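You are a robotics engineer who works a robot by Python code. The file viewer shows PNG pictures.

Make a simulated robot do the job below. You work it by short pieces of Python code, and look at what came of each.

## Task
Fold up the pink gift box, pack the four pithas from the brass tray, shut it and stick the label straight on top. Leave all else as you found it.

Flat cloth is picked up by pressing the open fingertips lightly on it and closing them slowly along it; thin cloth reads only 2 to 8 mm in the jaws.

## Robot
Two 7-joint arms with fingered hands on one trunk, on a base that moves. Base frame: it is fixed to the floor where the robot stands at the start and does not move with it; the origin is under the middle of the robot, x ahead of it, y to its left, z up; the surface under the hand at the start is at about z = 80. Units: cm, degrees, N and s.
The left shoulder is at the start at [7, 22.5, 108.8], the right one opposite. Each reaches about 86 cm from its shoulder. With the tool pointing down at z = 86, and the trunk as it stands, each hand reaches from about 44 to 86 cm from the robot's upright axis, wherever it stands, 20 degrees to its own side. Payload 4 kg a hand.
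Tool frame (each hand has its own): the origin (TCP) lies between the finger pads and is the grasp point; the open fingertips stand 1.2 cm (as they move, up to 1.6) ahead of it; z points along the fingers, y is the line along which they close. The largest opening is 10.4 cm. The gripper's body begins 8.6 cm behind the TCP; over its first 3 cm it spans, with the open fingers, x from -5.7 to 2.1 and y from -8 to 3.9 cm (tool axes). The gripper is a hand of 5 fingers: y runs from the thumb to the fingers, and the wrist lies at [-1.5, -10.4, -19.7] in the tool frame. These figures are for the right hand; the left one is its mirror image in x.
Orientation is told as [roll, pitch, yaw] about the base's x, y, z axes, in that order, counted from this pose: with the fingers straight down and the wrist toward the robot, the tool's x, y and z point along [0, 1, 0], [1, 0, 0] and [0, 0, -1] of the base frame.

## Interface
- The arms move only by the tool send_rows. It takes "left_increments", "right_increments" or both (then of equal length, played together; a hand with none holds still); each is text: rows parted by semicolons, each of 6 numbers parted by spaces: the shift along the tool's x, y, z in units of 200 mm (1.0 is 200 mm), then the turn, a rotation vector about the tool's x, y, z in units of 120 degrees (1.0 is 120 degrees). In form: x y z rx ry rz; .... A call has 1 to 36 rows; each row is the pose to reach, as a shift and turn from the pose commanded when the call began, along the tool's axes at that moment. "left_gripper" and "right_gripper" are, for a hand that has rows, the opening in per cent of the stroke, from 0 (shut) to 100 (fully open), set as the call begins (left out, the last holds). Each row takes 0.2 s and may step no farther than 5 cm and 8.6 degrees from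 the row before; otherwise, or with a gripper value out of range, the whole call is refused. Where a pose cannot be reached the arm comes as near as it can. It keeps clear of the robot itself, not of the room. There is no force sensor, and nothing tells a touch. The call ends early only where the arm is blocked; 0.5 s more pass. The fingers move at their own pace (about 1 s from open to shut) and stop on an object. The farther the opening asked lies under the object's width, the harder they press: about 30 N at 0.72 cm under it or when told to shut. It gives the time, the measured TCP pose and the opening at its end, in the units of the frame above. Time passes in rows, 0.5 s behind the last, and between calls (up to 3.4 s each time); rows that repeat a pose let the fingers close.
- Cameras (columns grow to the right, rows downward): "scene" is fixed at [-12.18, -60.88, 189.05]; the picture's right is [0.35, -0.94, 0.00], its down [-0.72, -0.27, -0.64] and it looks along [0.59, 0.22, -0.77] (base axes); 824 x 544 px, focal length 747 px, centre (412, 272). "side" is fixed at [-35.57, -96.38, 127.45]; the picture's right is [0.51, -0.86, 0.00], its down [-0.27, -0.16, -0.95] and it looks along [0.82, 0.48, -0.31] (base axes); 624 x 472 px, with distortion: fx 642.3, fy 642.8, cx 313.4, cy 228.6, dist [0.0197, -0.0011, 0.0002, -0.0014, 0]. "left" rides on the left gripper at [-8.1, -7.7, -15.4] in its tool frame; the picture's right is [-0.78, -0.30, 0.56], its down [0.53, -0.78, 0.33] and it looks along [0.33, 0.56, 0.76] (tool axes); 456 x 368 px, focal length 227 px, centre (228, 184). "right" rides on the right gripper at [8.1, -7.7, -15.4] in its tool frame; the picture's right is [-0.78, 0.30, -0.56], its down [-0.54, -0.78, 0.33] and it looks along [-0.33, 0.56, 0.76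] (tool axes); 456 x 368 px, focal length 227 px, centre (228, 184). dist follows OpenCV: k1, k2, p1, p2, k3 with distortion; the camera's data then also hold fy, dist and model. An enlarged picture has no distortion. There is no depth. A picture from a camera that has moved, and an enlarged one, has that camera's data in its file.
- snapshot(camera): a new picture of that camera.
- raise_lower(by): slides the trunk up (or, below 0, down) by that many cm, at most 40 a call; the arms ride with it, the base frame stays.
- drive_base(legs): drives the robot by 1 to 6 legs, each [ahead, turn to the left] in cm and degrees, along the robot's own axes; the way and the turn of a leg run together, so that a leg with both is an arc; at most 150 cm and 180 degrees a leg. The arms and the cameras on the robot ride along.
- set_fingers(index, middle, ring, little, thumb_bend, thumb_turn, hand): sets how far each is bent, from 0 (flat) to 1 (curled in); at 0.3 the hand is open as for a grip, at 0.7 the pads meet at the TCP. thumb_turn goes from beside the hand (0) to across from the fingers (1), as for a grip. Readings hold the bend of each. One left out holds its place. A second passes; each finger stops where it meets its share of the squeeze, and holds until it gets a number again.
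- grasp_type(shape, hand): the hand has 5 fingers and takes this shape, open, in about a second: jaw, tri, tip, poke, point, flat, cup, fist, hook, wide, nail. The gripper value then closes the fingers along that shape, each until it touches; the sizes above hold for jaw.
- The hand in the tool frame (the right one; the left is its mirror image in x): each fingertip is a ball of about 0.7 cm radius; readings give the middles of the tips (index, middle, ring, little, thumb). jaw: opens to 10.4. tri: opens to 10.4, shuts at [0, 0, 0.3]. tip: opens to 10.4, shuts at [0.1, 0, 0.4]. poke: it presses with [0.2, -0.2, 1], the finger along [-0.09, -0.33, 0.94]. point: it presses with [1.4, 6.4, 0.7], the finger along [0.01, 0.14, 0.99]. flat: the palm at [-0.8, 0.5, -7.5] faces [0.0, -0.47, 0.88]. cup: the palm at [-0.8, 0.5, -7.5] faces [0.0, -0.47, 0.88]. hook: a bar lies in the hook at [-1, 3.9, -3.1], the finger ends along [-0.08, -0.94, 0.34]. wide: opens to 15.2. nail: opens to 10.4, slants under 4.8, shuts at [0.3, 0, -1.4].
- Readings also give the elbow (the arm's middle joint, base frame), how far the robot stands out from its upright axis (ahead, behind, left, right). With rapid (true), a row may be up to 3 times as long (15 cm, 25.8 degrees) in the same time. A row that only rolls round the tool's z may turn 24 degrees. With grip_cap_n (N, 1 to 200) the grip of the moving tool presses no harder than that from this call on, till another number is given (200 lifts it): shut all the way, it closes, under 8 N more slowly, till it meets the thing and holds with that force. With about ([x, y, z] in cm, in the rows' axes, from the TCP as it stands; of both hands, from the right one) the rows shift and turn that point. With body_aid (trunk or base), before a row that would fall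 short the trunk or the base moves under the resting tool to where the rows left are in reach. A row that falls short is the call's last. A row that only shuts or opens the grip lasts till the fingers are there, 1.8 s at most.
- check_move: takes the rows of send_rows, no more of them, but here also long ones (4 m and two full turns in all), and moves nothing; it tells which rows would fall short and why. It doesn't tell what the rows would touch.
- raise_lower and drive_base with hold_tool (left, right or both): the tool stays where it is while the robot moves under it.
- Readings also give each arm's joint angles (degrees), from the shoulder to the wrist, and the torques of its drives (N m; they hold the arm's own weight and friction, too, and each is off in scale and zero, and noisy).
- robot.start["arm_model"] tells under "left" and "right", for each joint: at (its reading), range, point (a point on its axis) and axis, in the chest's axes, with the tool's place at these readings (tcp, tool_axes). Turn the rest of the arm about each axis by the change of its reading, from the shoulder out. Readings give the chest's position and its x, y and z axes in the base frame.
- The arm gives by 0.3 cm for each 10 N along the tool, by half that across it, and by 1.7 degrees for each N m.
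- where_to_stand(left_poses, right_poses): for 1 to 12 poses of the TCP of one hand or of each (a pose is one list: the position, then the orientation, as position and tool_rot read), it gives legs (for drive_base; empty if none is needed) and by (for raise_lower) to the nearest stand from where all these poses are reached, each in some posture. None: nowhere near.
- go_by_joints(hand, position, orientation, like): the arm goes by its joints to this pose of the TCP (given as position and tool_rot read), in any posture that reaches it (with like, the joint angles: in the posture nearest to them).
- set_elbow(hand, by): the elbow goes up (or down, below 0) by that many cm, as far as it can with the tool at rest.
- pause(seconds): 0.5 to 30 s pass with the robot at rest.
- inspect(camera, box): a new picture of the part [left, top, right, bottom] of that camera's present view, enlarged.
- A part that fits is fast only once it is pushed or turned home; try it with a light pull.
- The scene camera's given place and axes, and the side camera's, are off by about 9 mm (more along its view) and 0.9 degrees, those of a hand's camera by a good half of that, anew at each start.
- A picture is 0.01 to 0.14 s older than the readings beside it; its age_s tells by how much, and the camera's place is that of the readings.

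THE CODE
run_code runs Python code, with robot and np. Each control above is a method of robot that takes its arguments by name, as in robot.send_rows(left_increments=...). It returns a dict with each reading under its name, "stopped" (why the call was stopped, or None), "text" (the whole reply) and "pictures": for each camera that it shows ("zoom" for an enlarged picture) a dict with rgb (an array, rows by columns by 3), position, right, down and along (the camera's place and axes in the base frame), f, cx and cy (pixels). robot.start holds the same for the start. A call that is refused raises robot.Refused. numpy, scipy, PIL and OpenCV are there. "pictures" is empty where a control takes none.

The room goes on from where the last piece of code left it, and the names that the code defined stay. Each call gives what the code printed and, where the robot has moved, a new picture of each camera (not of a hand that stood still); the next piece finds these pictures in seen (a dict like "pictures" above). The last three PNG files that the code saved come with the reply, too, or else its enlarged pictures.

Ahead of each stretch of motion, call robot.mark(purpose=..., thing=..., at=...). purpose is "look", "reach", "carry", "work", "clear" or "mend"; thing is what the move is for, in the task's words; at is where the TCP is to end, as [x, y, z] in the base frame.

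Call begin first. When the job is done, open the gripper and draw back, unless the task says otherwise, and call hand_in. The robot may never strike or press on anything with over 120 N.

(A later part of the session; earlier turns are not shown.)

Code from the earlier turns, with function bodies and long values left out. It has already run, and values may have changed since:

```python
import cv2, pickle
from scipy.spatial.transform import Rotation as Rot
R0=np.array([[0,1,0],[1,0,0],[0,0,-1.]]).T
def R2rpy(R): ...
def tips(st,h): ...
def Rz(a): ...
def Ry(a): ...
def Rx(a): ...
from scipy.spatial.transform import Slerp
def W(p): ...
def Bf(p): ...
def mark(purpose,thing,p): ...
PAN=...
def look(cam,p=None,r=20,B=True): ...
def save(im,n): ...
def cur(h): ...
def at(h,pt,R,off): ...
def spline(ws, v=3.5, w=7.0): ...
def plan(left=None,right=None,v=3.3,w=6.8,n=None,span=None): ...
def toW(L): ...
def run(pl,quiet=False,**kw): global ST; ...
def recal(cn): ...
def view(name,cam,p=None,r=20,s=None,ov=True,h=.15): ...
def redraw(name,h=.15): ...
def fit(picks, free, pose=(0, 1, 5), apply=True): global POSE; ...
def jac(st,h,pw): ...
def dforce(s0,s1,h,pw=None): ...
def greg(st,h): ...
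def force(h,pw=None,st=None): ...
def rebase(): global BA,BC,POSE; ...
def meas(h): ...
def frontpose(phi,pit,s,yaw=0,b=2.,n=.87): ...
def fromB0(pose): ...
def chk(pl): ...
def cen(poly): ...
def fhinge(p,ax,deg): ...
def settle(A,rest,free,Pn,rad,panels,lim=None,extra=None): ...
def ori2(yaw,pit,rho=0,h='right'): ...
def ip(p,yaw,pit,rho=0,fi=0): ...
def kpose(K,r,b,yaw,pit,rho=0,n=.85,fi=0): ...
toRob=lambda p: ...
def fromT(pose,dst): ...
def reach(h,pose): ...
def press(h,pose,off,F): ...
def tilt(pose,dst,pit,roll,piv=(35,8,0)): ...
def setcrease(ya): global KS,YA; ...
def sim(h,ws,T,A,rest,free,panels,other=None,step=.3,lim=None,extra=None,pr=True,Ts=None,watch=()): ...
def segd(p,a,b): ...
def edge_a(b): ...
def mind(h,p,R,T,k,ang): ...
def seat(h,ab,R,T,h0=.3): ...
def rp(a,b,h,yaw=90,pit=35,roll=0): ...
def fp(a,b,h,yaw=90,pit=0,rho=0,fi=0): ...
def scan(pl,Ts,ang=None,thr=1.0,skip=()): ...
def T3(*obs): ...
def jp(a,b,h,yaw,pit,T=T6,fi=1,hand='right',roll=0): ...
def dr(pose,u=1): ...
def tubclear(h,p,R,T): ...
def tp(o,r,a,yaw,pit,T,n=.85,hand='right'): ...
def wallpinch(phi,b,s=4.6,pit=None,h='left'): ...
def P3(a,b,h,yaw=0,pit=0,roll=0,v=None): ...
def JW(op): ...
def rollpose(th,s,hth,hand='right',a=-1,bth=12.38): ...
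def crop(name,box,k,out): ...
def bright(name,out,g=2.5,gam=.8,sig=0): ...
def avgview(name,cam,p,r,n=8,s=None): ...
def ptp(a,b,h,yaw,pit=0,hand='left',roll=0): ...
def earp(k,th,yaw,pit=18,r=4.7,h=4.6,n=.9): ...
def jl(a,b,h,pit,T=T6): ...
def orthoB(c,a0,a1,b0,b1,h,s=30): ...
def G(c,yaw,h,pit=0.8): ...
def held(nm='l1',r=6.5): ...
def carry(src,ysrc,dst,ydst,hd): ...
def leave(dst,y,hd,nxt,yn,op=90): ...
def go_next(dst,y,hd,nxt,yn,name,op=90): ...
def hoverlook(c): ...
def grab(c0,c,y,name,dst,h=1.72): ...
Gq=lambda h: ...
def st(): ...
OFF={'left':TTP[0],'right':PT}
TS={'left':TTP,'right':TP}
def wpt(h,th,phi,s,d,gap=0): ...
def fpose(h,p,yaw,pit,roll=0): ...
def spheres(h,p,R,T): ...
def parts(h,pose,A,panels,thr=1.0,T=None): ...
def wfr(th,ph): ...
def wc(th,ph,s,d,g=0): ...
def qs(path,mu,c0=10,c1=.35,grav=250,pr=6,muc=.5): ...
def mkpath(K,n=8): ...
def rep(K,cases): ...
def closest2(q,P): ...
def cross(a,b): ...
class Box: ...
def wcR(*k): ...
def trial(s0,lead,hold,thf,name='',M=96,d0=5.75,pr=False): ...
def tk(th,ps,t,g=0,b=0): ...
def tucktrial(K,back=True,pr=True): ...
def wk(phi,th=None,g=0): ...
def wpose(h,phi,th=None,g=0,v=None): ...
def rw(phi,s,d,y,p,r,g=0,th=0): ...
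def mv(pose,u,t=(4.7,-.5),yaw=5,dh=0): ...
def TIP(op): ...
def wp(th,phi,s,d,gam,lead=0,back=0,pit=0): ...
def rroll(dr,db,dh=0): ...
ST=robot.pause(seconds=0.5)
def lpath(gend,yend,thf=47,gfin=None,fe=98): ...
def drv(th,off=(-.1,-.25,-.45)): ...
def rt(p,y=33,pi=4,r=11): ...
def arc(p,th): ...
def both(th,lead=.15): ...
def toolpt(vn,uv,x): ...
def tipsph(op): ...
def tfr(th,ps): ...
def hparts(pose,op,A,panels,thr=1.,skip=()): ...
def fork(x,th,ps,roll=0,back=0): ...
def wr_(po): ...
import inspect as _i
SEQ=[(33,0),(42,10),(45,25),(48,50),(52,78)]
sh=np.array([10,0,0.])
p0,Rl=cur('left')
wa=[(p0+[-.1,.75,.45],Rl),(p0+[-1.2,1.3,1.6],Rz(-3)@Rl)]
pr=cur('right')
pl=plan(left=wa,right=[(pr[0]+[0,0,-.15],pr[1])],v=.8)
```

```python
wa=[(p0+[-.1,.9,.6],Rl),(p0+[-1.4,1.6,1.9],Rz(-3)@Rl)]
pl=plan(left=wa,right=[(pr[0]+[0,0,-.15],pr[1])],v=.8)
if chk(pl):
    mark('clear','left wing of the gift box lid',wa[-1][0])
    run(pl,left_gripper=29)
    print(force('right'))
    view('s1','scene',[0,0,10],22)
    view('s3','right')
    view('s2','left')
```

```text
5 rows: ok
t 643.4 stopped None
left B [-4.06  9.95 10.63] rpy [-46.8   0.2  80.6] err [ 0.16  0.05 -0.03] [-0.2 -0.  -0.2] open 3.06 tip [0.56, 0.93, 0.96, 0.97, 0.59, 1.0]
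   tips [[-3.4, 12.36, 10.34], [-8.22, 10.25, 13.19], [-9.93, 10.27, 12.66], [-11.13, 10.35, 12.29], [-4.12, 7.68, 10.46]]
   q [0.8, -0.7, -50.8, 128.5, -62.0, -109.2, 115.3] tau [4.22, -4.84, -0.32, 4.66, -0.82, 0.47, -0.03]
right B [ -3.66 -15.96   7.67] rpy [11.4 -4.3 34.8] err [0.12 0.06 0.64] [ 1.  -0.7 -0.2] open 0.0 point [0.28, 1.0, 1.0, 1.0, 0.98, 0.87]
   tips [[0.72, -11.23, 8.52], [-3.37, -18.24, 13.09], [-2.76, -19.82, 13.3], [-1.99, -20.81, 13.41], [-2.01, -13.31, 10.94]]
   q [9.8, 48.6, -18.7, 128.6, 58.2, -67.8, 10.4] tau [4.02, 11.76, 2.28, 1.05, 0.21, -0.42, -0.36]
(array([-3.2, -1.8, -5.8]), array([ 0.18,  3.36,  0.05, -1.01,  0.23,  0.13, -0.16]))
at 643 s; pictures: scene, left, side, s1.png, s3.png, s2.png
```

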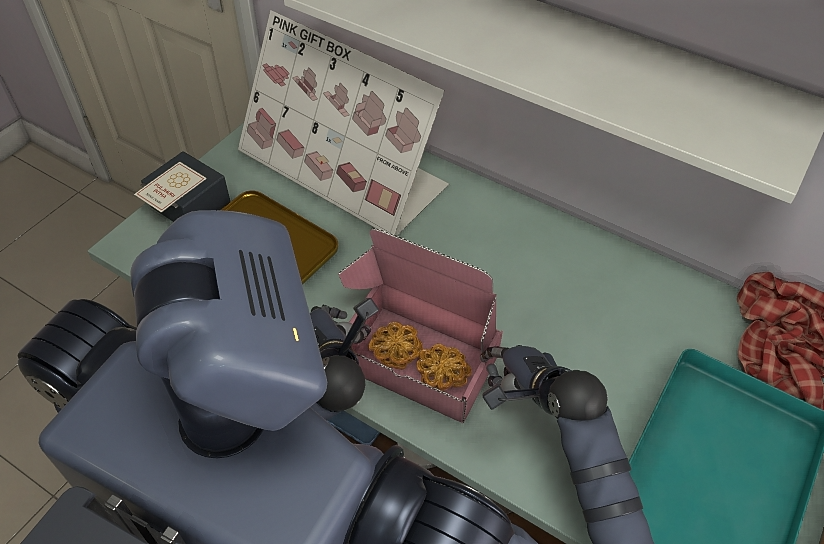

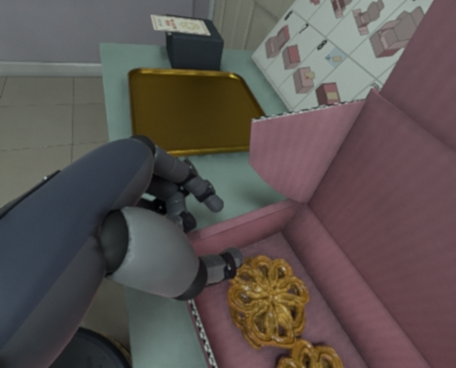

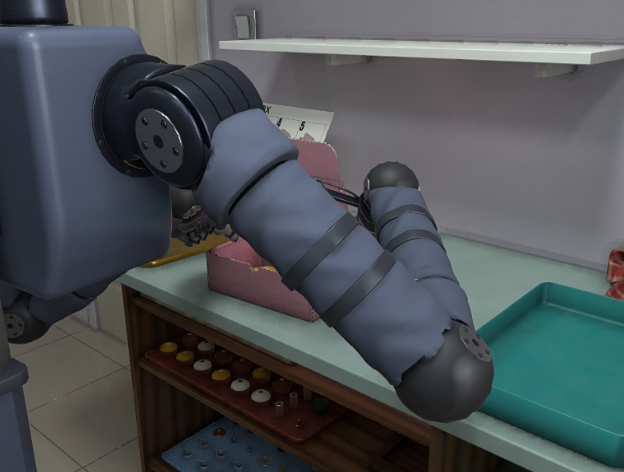

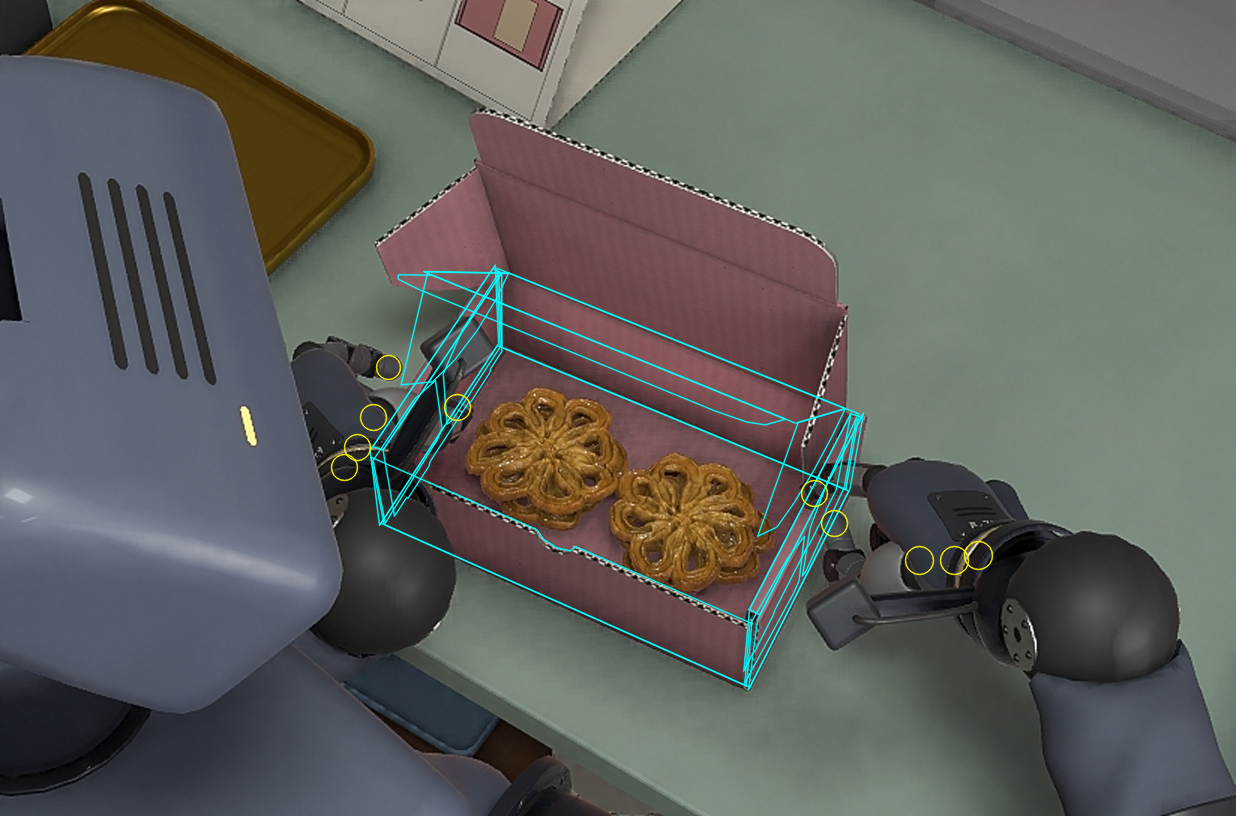

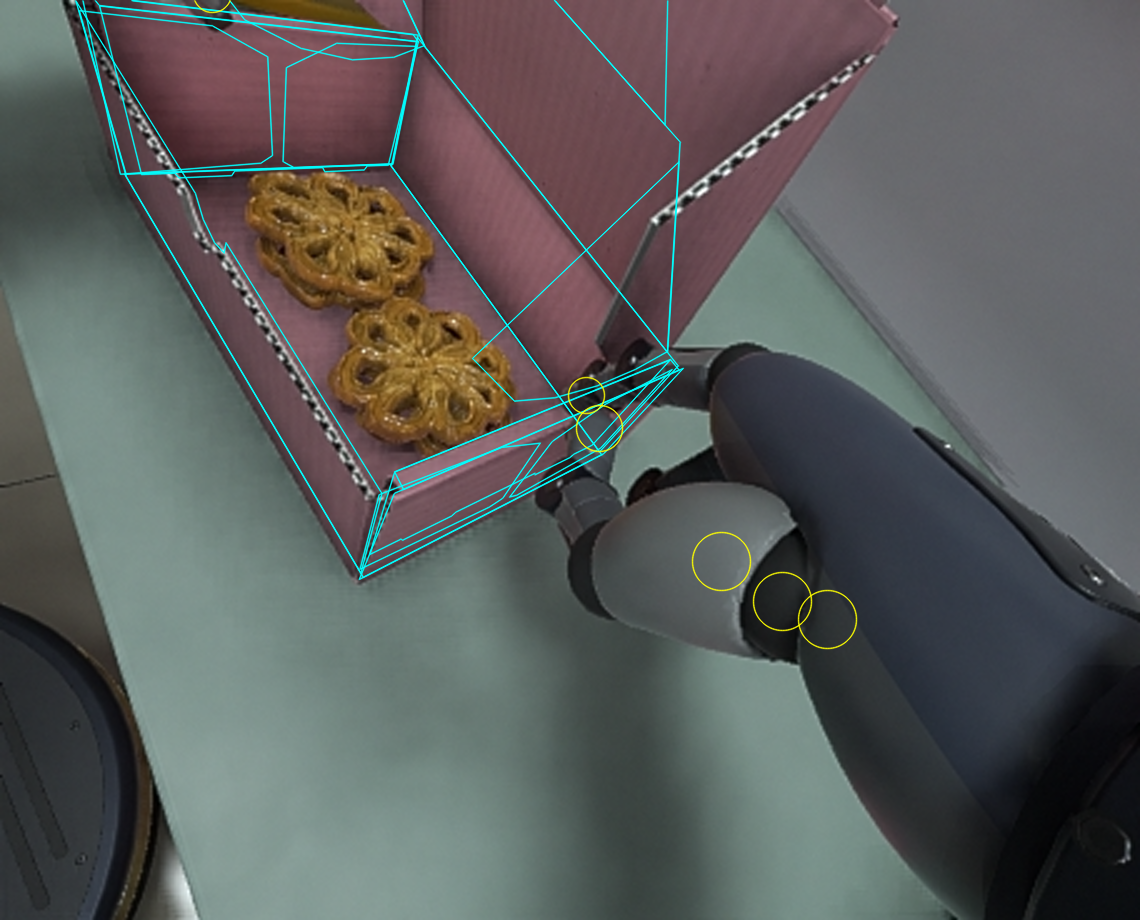

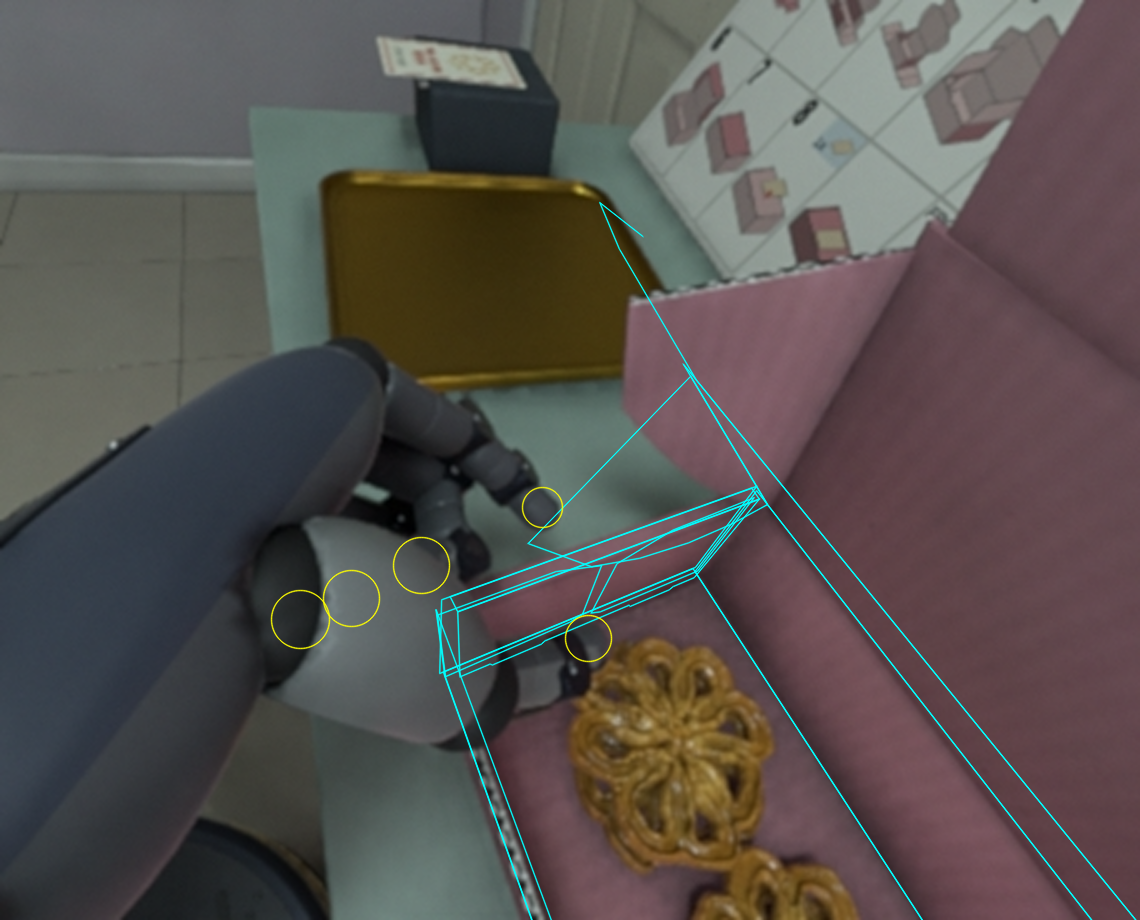

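```python
fit([('s1','wL',(25.43,17,.15),(378,244)),('s1','wL',(20.7,17.03,.15),(390,284)),('s1','wL',(27.8,10.5,.15),(476,170)),('s1','wR',(25.43,-17,.15),(806,446)),('s1','lid',(28.45,-10.5,.15),(846,306)),
     ('s2','wL',(25.43,17,.15),(630,298)),('s2','wL',(20.7,17.03,.15),(623,402)),('s2','lid',(28.45,10.5,.15),(932,222)),('s3','wR',(25.43,-17,.15),(654,220)),('s3','wR',(20.7,-17.03,.15),(599,343)),('s3','lid',(28.45,-10.5,.15),(897,20))],['lid','wL','wR'],pose=())
view('s1','scene',[0,0,12],22)
view('s3','right')
view('s2','left')
```

```text
pose [0. 0. 0. 0. 0. 0.] {'lid': 14.3, 'wL': 54.3, 'wR': 84.8} res [0.22 0.09 0.15 0.11 0.05 0.12 0.06 0.23 0.13 0.13 0.11]
at 643 s; pictures: s1.png, s3.png, s2.png
```

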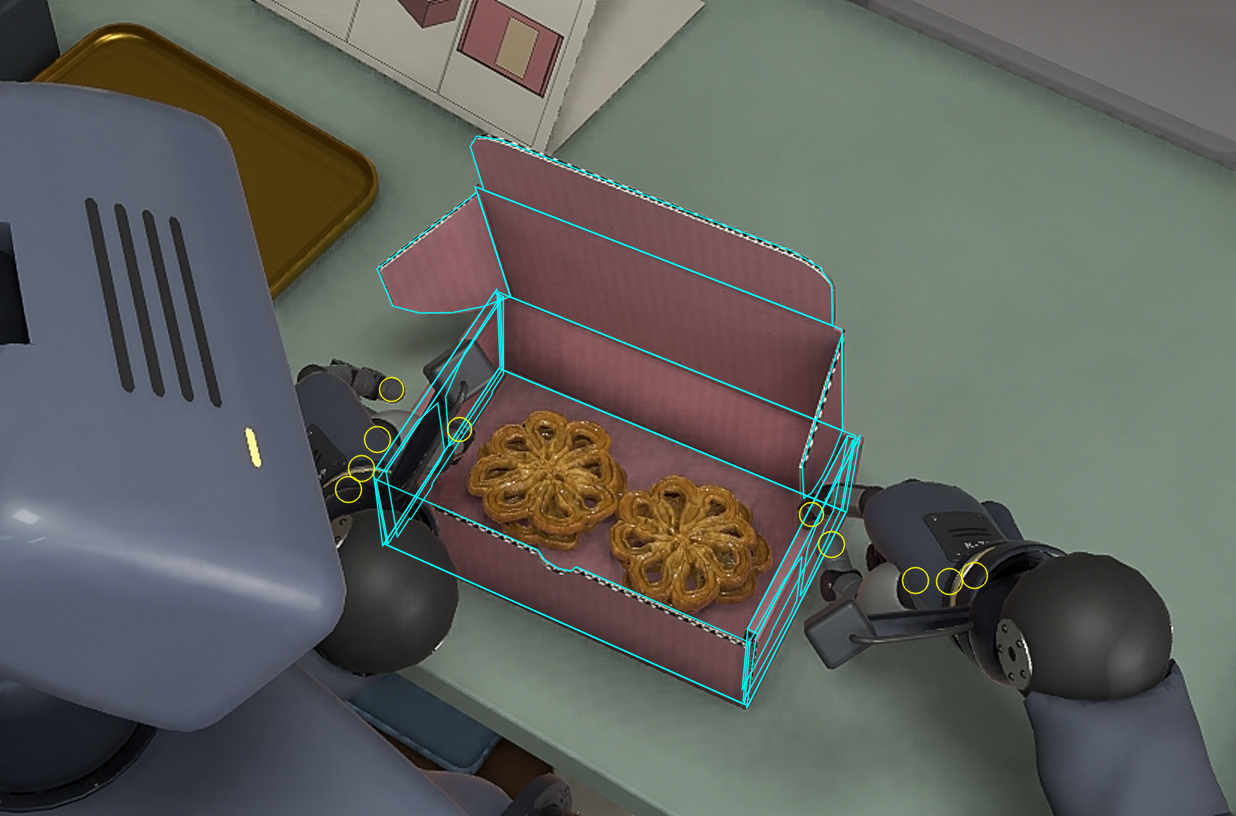

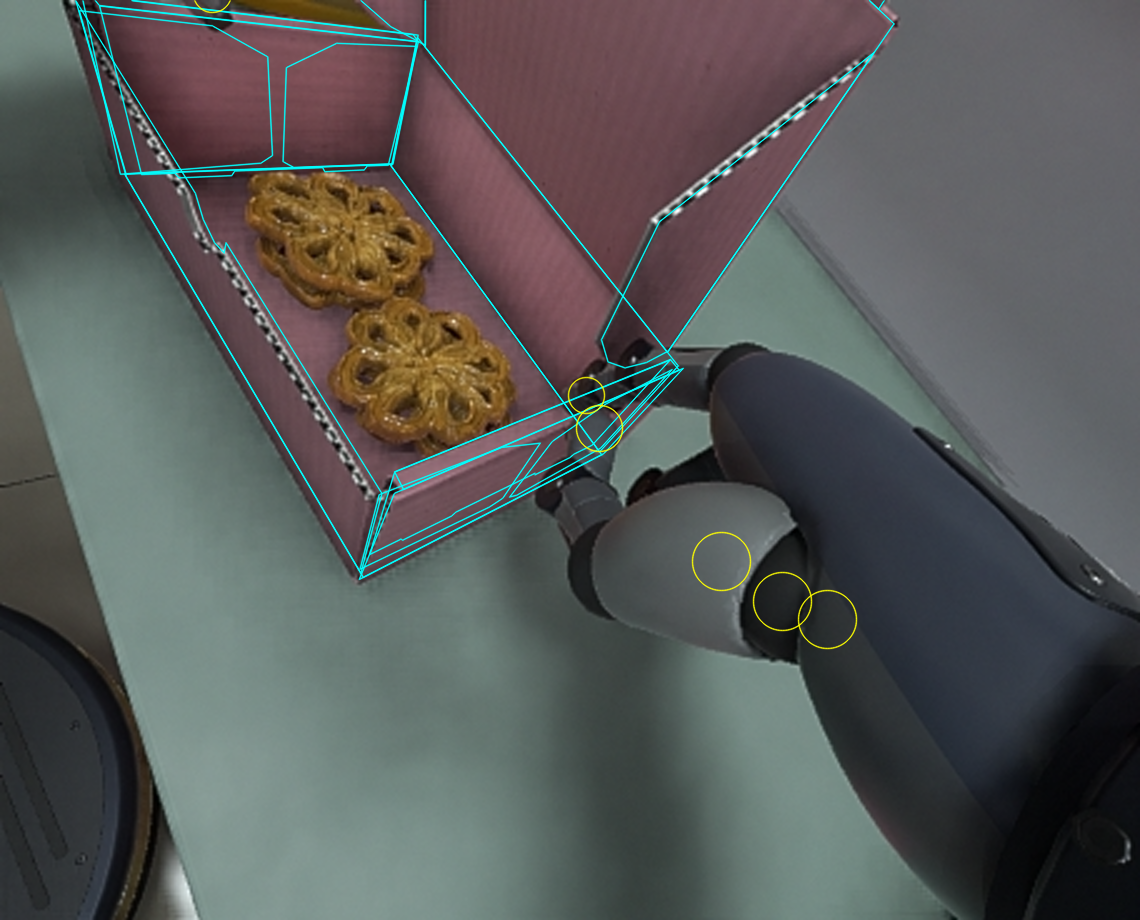

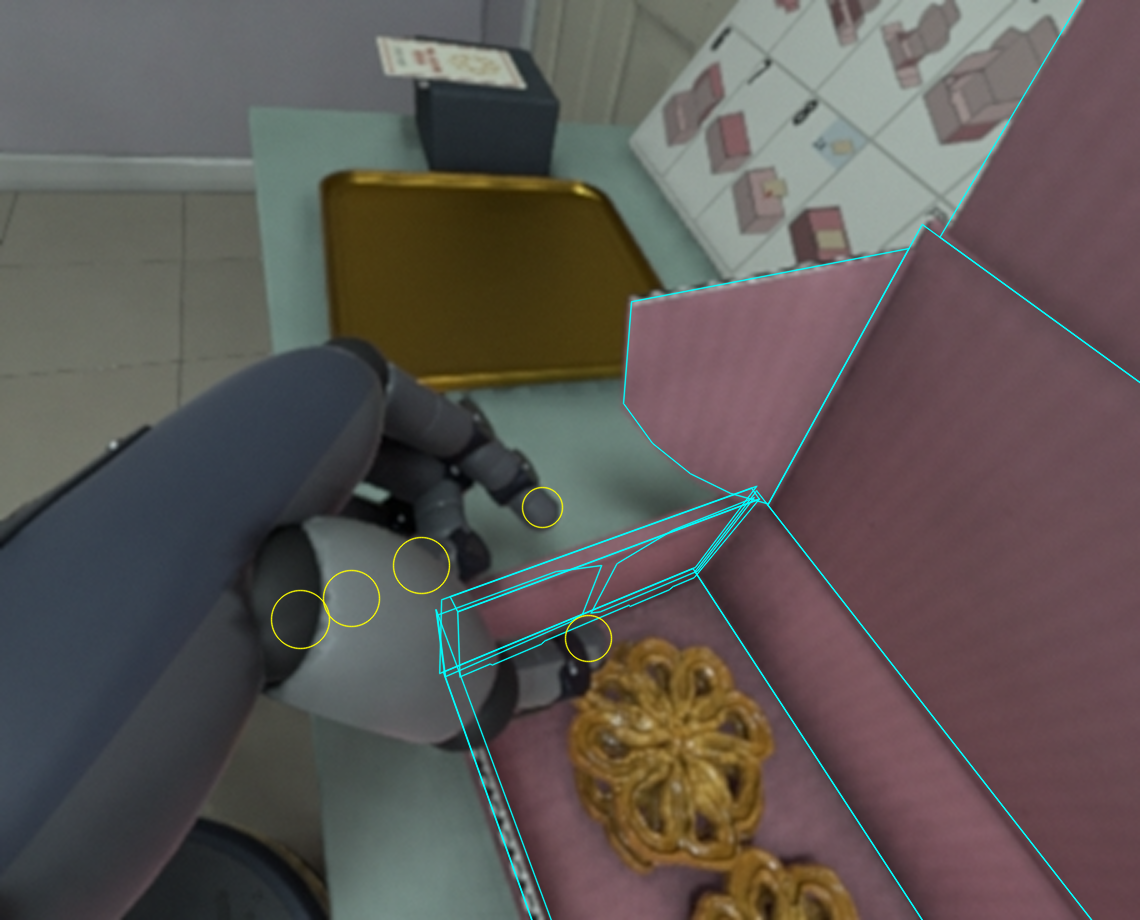

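```python
def lfr(th):
    a=np.radians(th);return np.array([7.03,0,7.82]),np.array([-np.sin(a),0,np.cos(a)]),np.array([np.cos(a),0,np.sin(a)])
def lidp(th,s,b,g=0):
    o,S,N=lfr(th);return o+S*s+N*(.85+g)+[0,b,0]
def wingp(th,w,s,d,g=0,sg=1):
    o,S,N=lfr(th);w=np.radians(w);B=np.array([0,sg,0.])
    return o+S*s+B*10.5+d*(B*np.cos(w)-N*np.sin(w))+(.85+g)*(B*np.sin(w)+N*np.cos(w))
def two(Pi,Pt,zd):
    y=Pi-Pt;L=np.linalg.norm(y);y=y/L;z=np.array(zd,float);z=z-y*(z@y);z/=np.linalg.norm(z)
    R=np.array([np.cross(y,z),y,z]).T;return ((Pi+Pt)/2-R@[0,0,.3],R),L-1.44
sh=np.array([12,0,0.])
PP=['tuck','lid','wL','rL','oL','K']
for (s1,b1,s2,d2) in [(11.5,7.5,9.3,4.8),(11.5,8,9.3,4.8),(10.5,8,9.3,4.8),(12.5,8,9.3,4.8)]:
  for tilt in (35,50,65):
    print((s1,b1,s2,d2),tilt)
    for th,w in [(14,54),(14,93),(36,93)]:
        zd=Ry(-(th-14)*.6)@np.array([-.2,-np.sin(np.radians(tilt)),-np.cos(np.radians(tilt))])
        po,op=two(lidp(th,s1,b1),wingp(th,w,s2,d2),zd)
        print('   ',th,w,round(op,2),'reach',reach('left',(po[0]+sh,po[1])),{k:v for k,v in hparts(po,op,{'lid':th,'wL':w},PP,.6).items() if 'tip' not in k},(po[0]+po[1]@[1.5,-10.4,-19.7]).round(0))
c=look('scene',[0,0,4],15)
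```

```text
(11.5, 7.5, 9.3, 4.8) 35
    14 54 6.63 reach 55.8 {} [ 4. 30. 29.]
    14 93 5.64 reach 49.0 {'lid:index': 0.5, 'lid:middle': 0.33, 'wL:middle': 0.34} [-3. 30. 26.]
    36 93 5.64 reach 47.3 {'lid:middle': 0.55, 'wL:middle': 0.57} [-7. 30. 20.]
(11.5, 7.5, 9.3, 4.8) 50
    14 54 6.63 reach 58.1 {} [ 7. 31. 28.]
    14 93 5.64 reach 52.2 {} [-1. 31. 23.]
    36 93 5.64 reach 50.5 {} [-4. 31. 19.]
(11.5, 7.5, 9.3, 4.8) 65
    14 54 6.63 reach 60.9 {} [ 9. 31. 26.]
    14 93 5.64 reach 55.5 {} [ 2. 32. 21.]
    36 93 5.64 reach 53.7 {} [-2. 32. 17.]
(11.5, 8, 9.3, 4.8) 35
    14 54 6.23 reach 55.4 {} [ 4. 31. 29.]
    14 93 5.4 reach 48.1 {'lid:index': 0.46, 'wL:middle': 0.59} [-4. 30. 25.]
    36 93 5.4 reach 46.9 {'lid:index': 0.57} [-8. 31. 19.]
(11.5, 8, 9.3, 4.8) 50
    14 54 6.23 reach 57.8 {} [ 6. 31. 28.]
    14 93 5.4 reach 51.4 {} [-2. 31. 23.]
    36 93 5.4 reach 50.2 {} [-5. 32. 17.]
(11.5, 8, 9.3, 4.8) 65
    14 54 6.23 reach 60.6 {} [ 8. 32. 26.]
    14 93 5.4 reach 54.7 {} [ 1. 32. 20.]
    36 93 5.4 reach 53.5 {} [-2. 32. 16.]
(10.5, 8, 9.3, 4.8) 35
    14 54 6.01 reach 55.7 {} [ 4. 29. 30.]
    14 93 5.15 reach 48.0 {'wL:middle': 0.6} [-4. 29. 27.]
    36 93 5.15 reach 45.5 {} [-9. 30. 21.]
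(10.5, 8, 9.3, 4.8) 50
    14 54 6.01 reach 58.3 {} [ 7. 30. 28.]
    14 93 5.15 reach 51.3 {} [-1. 31. 24.]
    36 93 5.15 reach 49.1 {} [-6. 31. 19.]
(10.5, 8, 9.3, 4.8) 65
    14 54 6.01 reach 61.4 {} [ 9. 31. 26.]
    14 93 5.15 reach 54.6 {} [ 1. 32. 21.]
    36 93 5.15 reach 52.8 {} [-3. 32. 17.]
(12.5, 8, 9.3, 4.8) 35
    14 54 6.58 reach 55.4 {'tuck:index': 0.51, 'lid:index': 0.53} [ 3. 32. 28.]
    14 93 5.78 reach 48.7 {'tuck:index': 0.29, 'lid:index': 0.3} [-4. 30. 23.]
    36 93 5.78 reach 48.7 {'tuck:index': 0.42, 'lid:index': 0.42} [-7. 31. 17.]
(12.5, 8, 9.3, 4.8) 50
    14 54 6.58 reach 57.6 {} [ 5. 32. 26.]
    14 93 5.78 reach 51.9 {'tuck:index': 0.47, 'lid:index': 0.47} [-2. 32. 21.]
    36 93 5.78 reach 51.6 {'tuck:index': 0.58, 'lid:index': 0.57} [-4. 32. 16.]
(12.5, 8, 9.3, 4.8) 65
    14 54 6.58 reach 60.0 {} [ 8. 32. 25.]
    14 93 5.78 reach 55.1 {} [ 1. 32. 19.]
    36 93 5.78 reach 54.4 {} [-2. 32. 15.]
at 643 s; pictures: 1184_zoom.png
```

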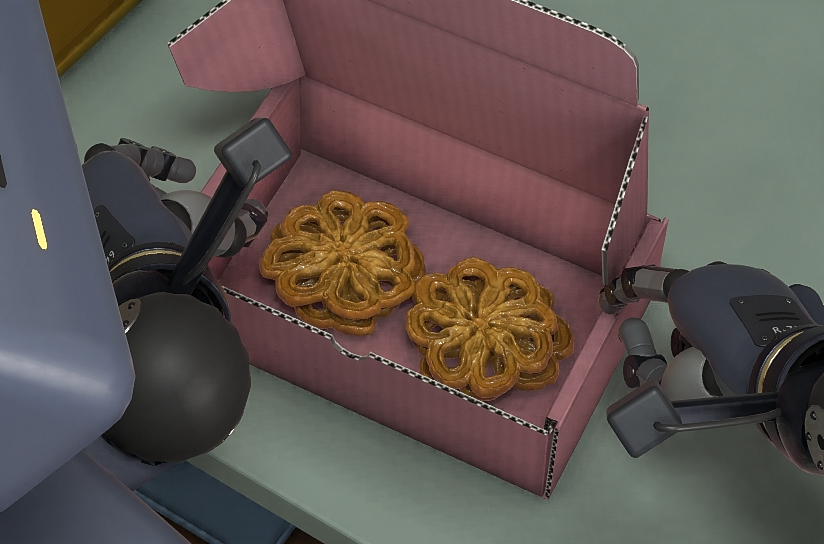

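```python
cr=look('right',None,20);cl=look('left',None,20)
rows=[]
for h_ in (1.2,3.0):
    ims=[orthoB(k,-9,9,-13,13,h_,22) for k in (c,cr,cl)]
    for im in ims:
        for bb in (10.35,-10.35): cv2.line(im,(int((13-bb)*22),0),(int((13-bb)*22),im.shape[0]),(0,255,255),1)
        cv2.line(im,(0,int((9+6.6)*22)),(im.shape[1],int((9+6.6)*22)),(0,255,255),1)
    rows.append(np.hstack(ims))
save(np.vstack(rows),'o1')
```

```text
at 643 s; pictures: o1.png
```

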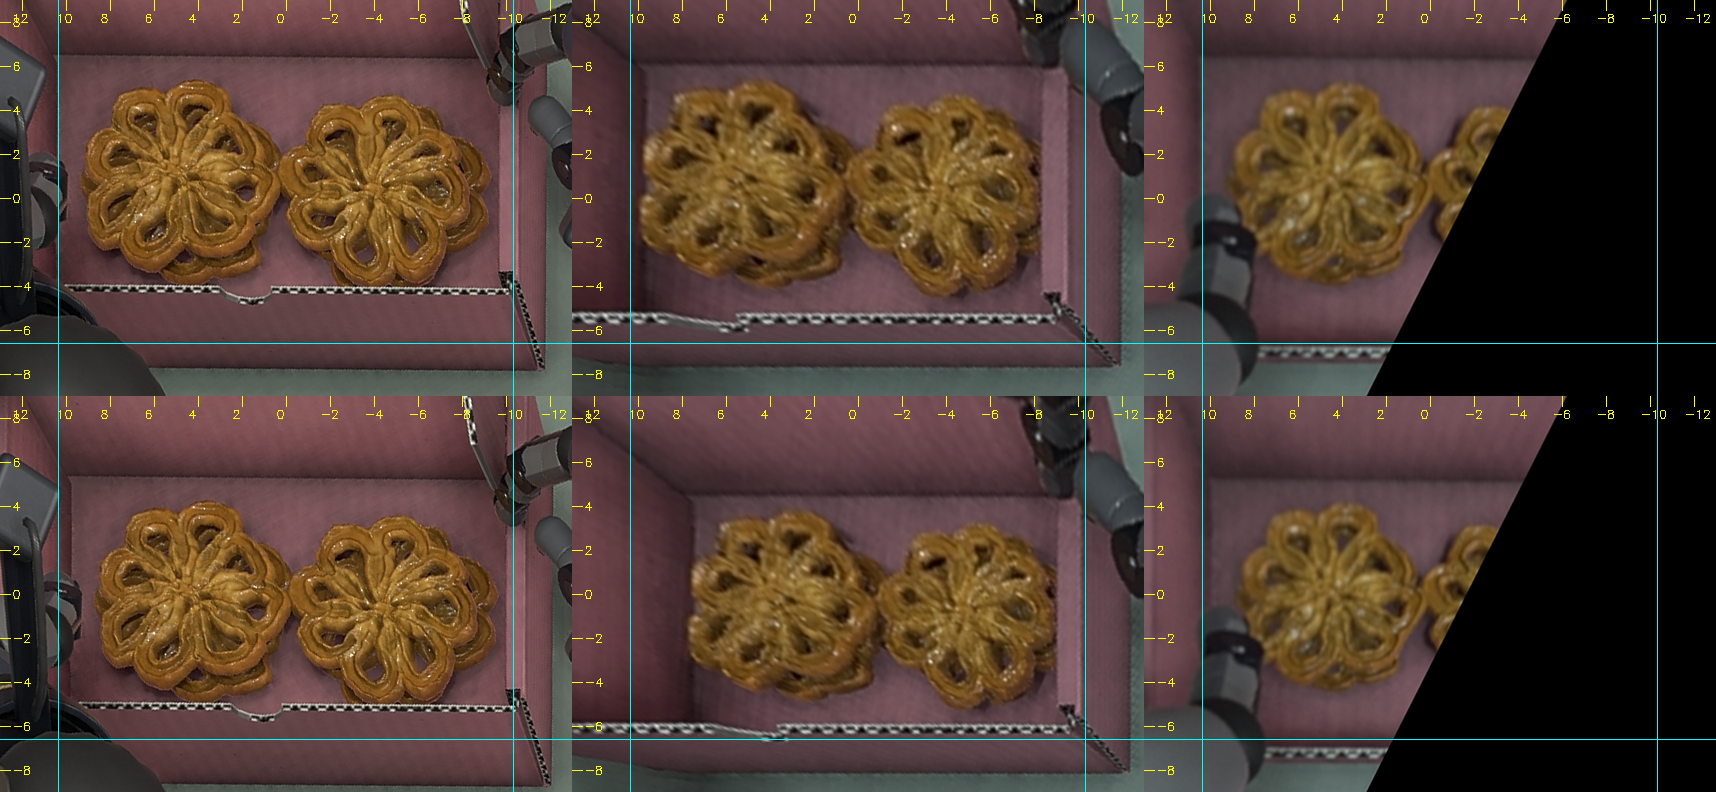

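```python
view('s1','scene',[1,-11.5,10],5,ov=False)
view('s3','right',[1,-11.5,10],4.5,ov=False)
pm,Rm=meas('right');print('distal dir',(Rm@[.01,.14,.99]).round(2),OFF,np.round(TS['right'],2).tolist())
N_,P_,r_=spheres('right',pm,Rm,ST['right_fingertips'])
for n,p,r in zip(N_,P_,r_):
    if n.startswith('index'): print(n,p.round(2),round(r,2),(Rm.T@(p-pm)).round(2))
print(parts('right',(pm,Rm),{},['wR','lid','rR'],1.,ST['right_fingertips']))
```

```text
distal dir [ 0.06  0.29 -0.96] {'left': array([0.02, 5.86, 0.18]), 'right': array([ 1.42,  6.3 , -0.03])} [[1.42, 6.3, -0.03], [-0.88, -0.69, -5.79], [-2.43, -1.0, -6.36], [-3.7, -1.03, -6.57], [1.73, 3.13, -2.76]]
index [ -1.54 -15.12  15.51] 0.85 [ 1.   2.8 -7.6]
index [ -1.2  -14.65  14.85] 0.86 [ 1.04  3.29 -6.88]
index [ -0.85 -14.19  14.19] 0.87 [ 1.09  3.79 -6.16]
index [ -0.51 -13.72  13.53] 0.88 [ 1.13  4.28 -5.44]
index [ -0.17 -13.26  12.87] 0.89 [ 1.18  4.78 -4.71]
index [  0.17 -12.79  12.21] 0.9 [ 1.22  5.27 -3.99]
index [  0.17 -12.79  12.21] 0.85 [ 1.22  5.27 -3.99]
index [  0.35 -12.42  11.43] 0.83 [ 1.27  5.58 -3.16]
index [  0.53 -12.04  10.64] 0.82 [ 1.32  5.88 -2.32]
index [  0.7  -11.66   9.86] 0.8 [ 1.36  6.18 -1.48]
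index_tip [  0.72 -11.23   8.52] 0.7 [ 1.43  6.34 -0.09]
{'wR:index': -0.14, 'wR:index_tip': 0.8, 'rR:index_tip': -0.16}
at 643 s; pictures: s1.png, s3.png
```

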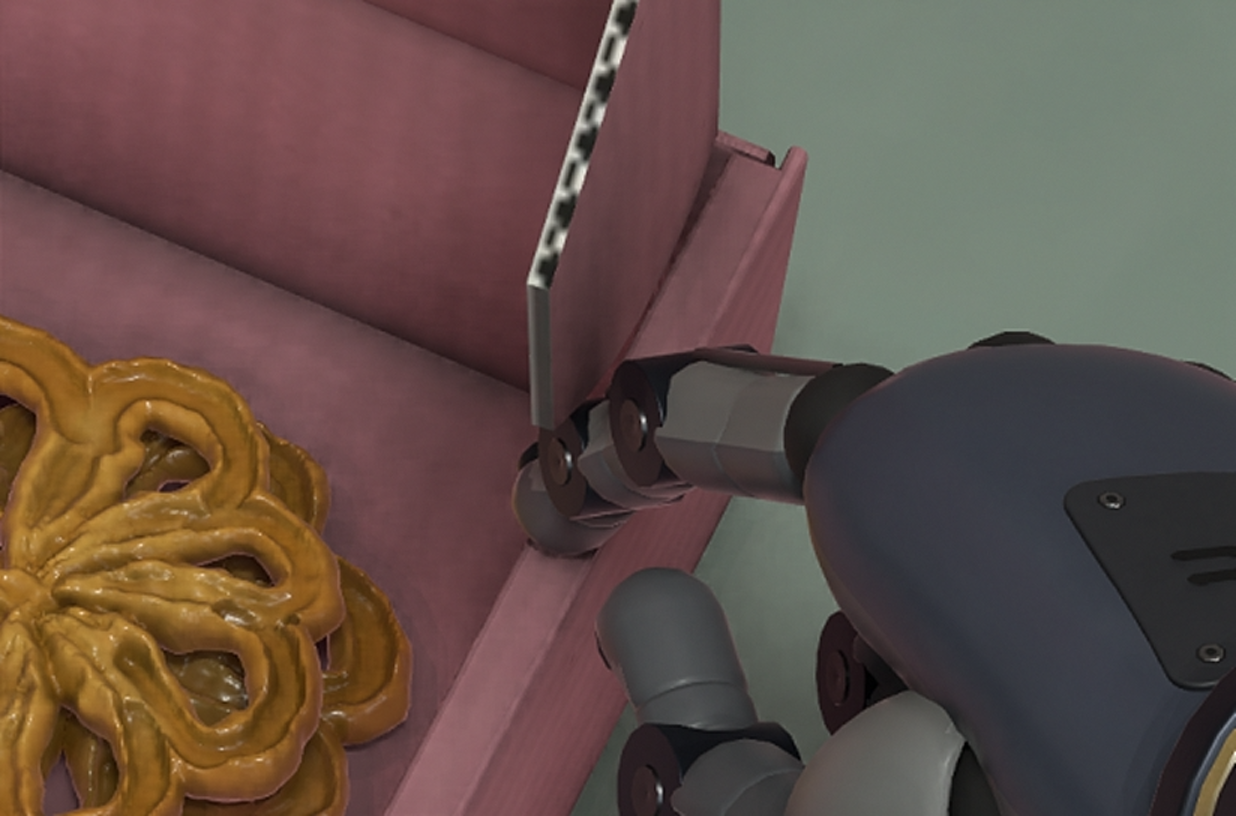

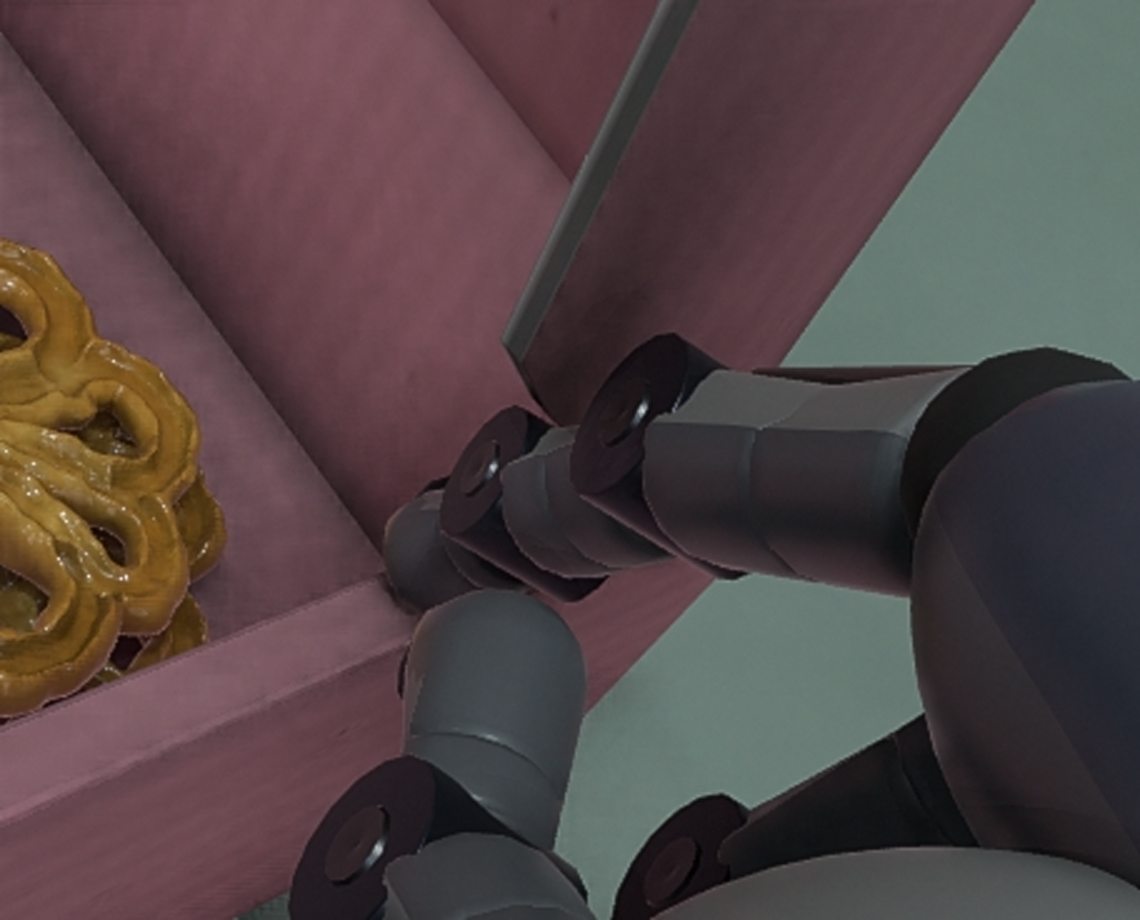

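```python
OP=6.55;LL=OP+1.44
def corner(th,w,gt=0,gi=0,s1=11.5,s2=9.3,d2=4.8,tilt=38):
    Pt=wingp(th,w,s2,d2,gt);Pi=lidp(th,s1,0,gi);r2=LL**2-(Pi[0]-Pt[0])**2-(Pi[2]-Pt[2])**2;Pi[1]=Pt[1]-np.sqrt(r2)
    zd=Ry(-(th-14)*.6)@np.array([-.2,-np.sin(np.radians(tilt)),-np.cos(np.radians(tilt))])
    return two(Pi,Pt,zd)[0]
IDX=np.array([0,LL/2,.35]);THB=np.array([0,-LL/2,.27])
def ip(p,yaw,lean=0,roll=0):   # left index ball at p; lean>0: wrist toward the robot; roll>0 wrist to the left
    R=Rx(-roll)@Ry(-lean)@Rz(yaw)@R0;return (np.array(p,float)-R@IDX,R)
def balls(po): return (po[0]+po[1]@IDX).round(2),(po[0]+po[1]@THB).round(2)
def rep(po,A,pp=('tuck','lid','wL','rL','oL','F','rR'),thr=.7):
    print('  ',A,*balls(po),'rpy',np.round(R2rpy(po[1])),'reach',reach('left',po),hparts(po,OP,A,pp,thr),(po[0]+po[1]@[1.5,-10.4,-19.7]).round(0))
C=[corner(14.3,54,.7,.9),corner(14.3,74,0,.7),corner(14.3,93,0,.2),corner(28,93),corner(42,93)]
for po,(th,w) in zip(C,[(14.3,54),(14.3,74),(14.3,93),(28,93),(42,93)]): rep(po,{'lid':th,'wL':w})
b1=balls(C[-1])[0][1]
D=[(ip(lidp(55,11.6,b1),-62,14,14),55),(ip(lidp(68,11.7,b1),-74,10,6),68),(ip(lidp(80,11.8,b1),-82,6,2),80)]
for po,th in D: rep(po,{'lid':th,'wL':89})
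E=[(50,0,5.8,0),(70,0,5.8,2),(89,0,5.8,5),(88,30,5.6,15),(81.4,69,5.3,28),(72.6,86,5.2,32),(60,105,5.1,35),(66,105,5.1,35)]
EP=[ip(tk(th,ps,t,0,-7),-90,l) for th,ps,t,l in E]
for po,e in zip(EP,E): rep(po,{'lid':e[0],'tuck':e[1],'wL':89,'wR':89})
p0,Rl=cur('left')
pre=(C[0][0]+np.array([1.2,4.2,2.2]),C[0][1])
sl=Slerp([0,1],Rot.from_matrix([Rl,C[0][1]])) if 'Slerp' in globals() else None
print(sl is None, np.degrees(Rot.from_matrix(Rl.T@C[0][1]).magnitude()))
```

```text
{'lid': 14.3, 'wL': 54} [ 5.87  8.49 19.36] [ 1.86 14.59 16.12] rpy [-30. -24. -56.] reach 44.2 {} [ 4. 31. 29.]
   {'lid': 14.3, 'wL': 74} [ 5.69  7.72 19.31] [ 0.49 12.66 15.77] rpy [-35. -27. -43.] reach 40.5 {'lid:index_tip': 0.67, 'wL:thumb_tip': 0.03} [-0. 31. 27.]
   {'lid': 14.3, 'wL': 93} [ 5.2   6.13 19.19] [ 0.05 11.12 15.66] rpy [-35. -27. -44.] reach 40.0 {'tuck:middle': 0.66, 'lid:index_tip': 0.17, 'lid:middle': -0.12, 'wL:thumb_tip': 0.03, 'wL:middle': -0.03} [-0. 29. 27.]
   {'lid': 28, 'wL': 93} [ 2.38  5.9  18.34] [-1.61 11.12 13.78] rpy [-26. -35. -52.] reach 38.4 {'lid:index': 0.65, 'lid:index_tip': -0.03, 'lid:middle': -0.09, 'wL:thumb_tip': 0.03, 'wL:middle': -0.14} [-3. 29. 24.]
   {'lid': 42, 'wL': 93} [-0.03  5.9  16.9 ] [-2.79 11.12 11.52] rpy [-15. -43. -62.] reach 37.6 {'lid:index_tip': -0.03, 'lid:middle': 0.04, 'wL:thumb_tip': 0.03, 'wL:middle': -0.03} [-5. 30. 21.]
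   {'lid': 55, 'wL': 89} [-1.98  5.9  15.17] [-5.64 12.54 12.66] rpy [  6. -19. -61.] reach 27.6 {'lid:index_tip': -0.01} [-12.  23.  30.]
   {'lid': 68, 'wL': 89} [-3.5   5.9  12.99] [-5.68 13.51 11.89] rpy [  8.  -9. -74.] reach 29.8 {'lid:index_tip': -0.01} [-9. 22. 31.]
   {'lid': 80, 'wL': 89} [-4.44  5.9  10.71] [-5.56 13.81 10.39] rpy [  6.  -3. -82.] reach 32.4 {'lid:index_tip': -0.01} [-7. 21. 30.]
   {'lid': 50, 'tuck': 0, 'wL': 89, 'wR': 89} [-7.4  -7.   21.04] [-7.4   0.99 21.12] rpy [  0.   0. -90.] reach 36.6 {'tuck:index_tip': -0.02, 'tuck:thumb_tip': 0.06} [-6.  7. 41.]
   {'lid': 70, 'tuck': 0, 'wL': 89, 'wR': 89} [-11.05  -7.    15.31] [-11.05   0.99  15.39] rpy [  2.   0. -90.] reach 32.7 {'tuck:index_tip': -0.02, 'tuck:thumb_tip': 0.08} [-10.   7.  35.]
   {'lid': 89, 'tuck': 0, 'wL': 89, 'wR': 89} [-12.5   -7.     9.01] [-12.51   0.99   9.09] rpy [  5.   0. -90.] reach 31.7 {'tuck:index_tip': -0.02, 'tuck:thumb_tip': 0.08} [-13.   7.  29.]
   {'lid': 88, 'tuck': 30, 'wL': 89, 'wR': 89} [-12.06  -7.     6.42] [-12.08   0.99   6.5 ] rpy [ 15.   0. -90.] reach 30.3 {'tuck:index_tip': -0.01, 'tuck:thumb_tip': 0.09} [-16.   7.  26.]
   {'lid': 81.4, 'tuck': 69, 'wL': 89, 'wR': 89} [-9.92 -7.    5.69] [-9.96  0.99  5.76] rpy [ 28.  -0. -90.] reach 29.6 {'tuck:index_tip': -0.0, 'tuck:thumb_tip': 0.08} [-18.   7.  24.]
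   {'lid': 72.6, 'tuck': 86, 'wL': 89, 'wR': 89} [-8.78 -7.    7.4 ] [-8.82  0.99  7.47] rpy [ 32.  -0. -90.] reach 29.0 {'tuck:index_tip': 0.0, 'tuck:thumb_tip': 0.08, 'F:index_tip': 0.48, 'F:thumb_tip': 0.53} [-18.   7.  25.]
   {'lid': 60, 'tuck': 105, 'wL': 89, 'wR': 89} [-7.02 -7.    9.99] [-7.06  0.99 10.05] rpy [ 35.   0. -90.] reach 28.8 {'tuck:index_tip': 0.0, 'tuck:thumb_tip': 0.08} [-17.   7.  27.]
   {'lid': 66, 'tuck': 105, 'wL': 89, 'wR': 89} [-7.17 -7.    8.51] [-7.21  0.99  8.57] rpy [ 35.   0. -90.] reach 29.2 {'tuck:index_tip': 0.0, 'tuck:thumb_tip': 0.07, 'tuck:ring': 0.56, 'tuck:little': 0.53, 'lid:little': 0.56, 'F:index_tip': 0.14, 'F:thumb_tip': 0.22} [-17.   7.  26.]
False 135.11601458981085
at 643 s; pictures: none, as the robot has not moved
```

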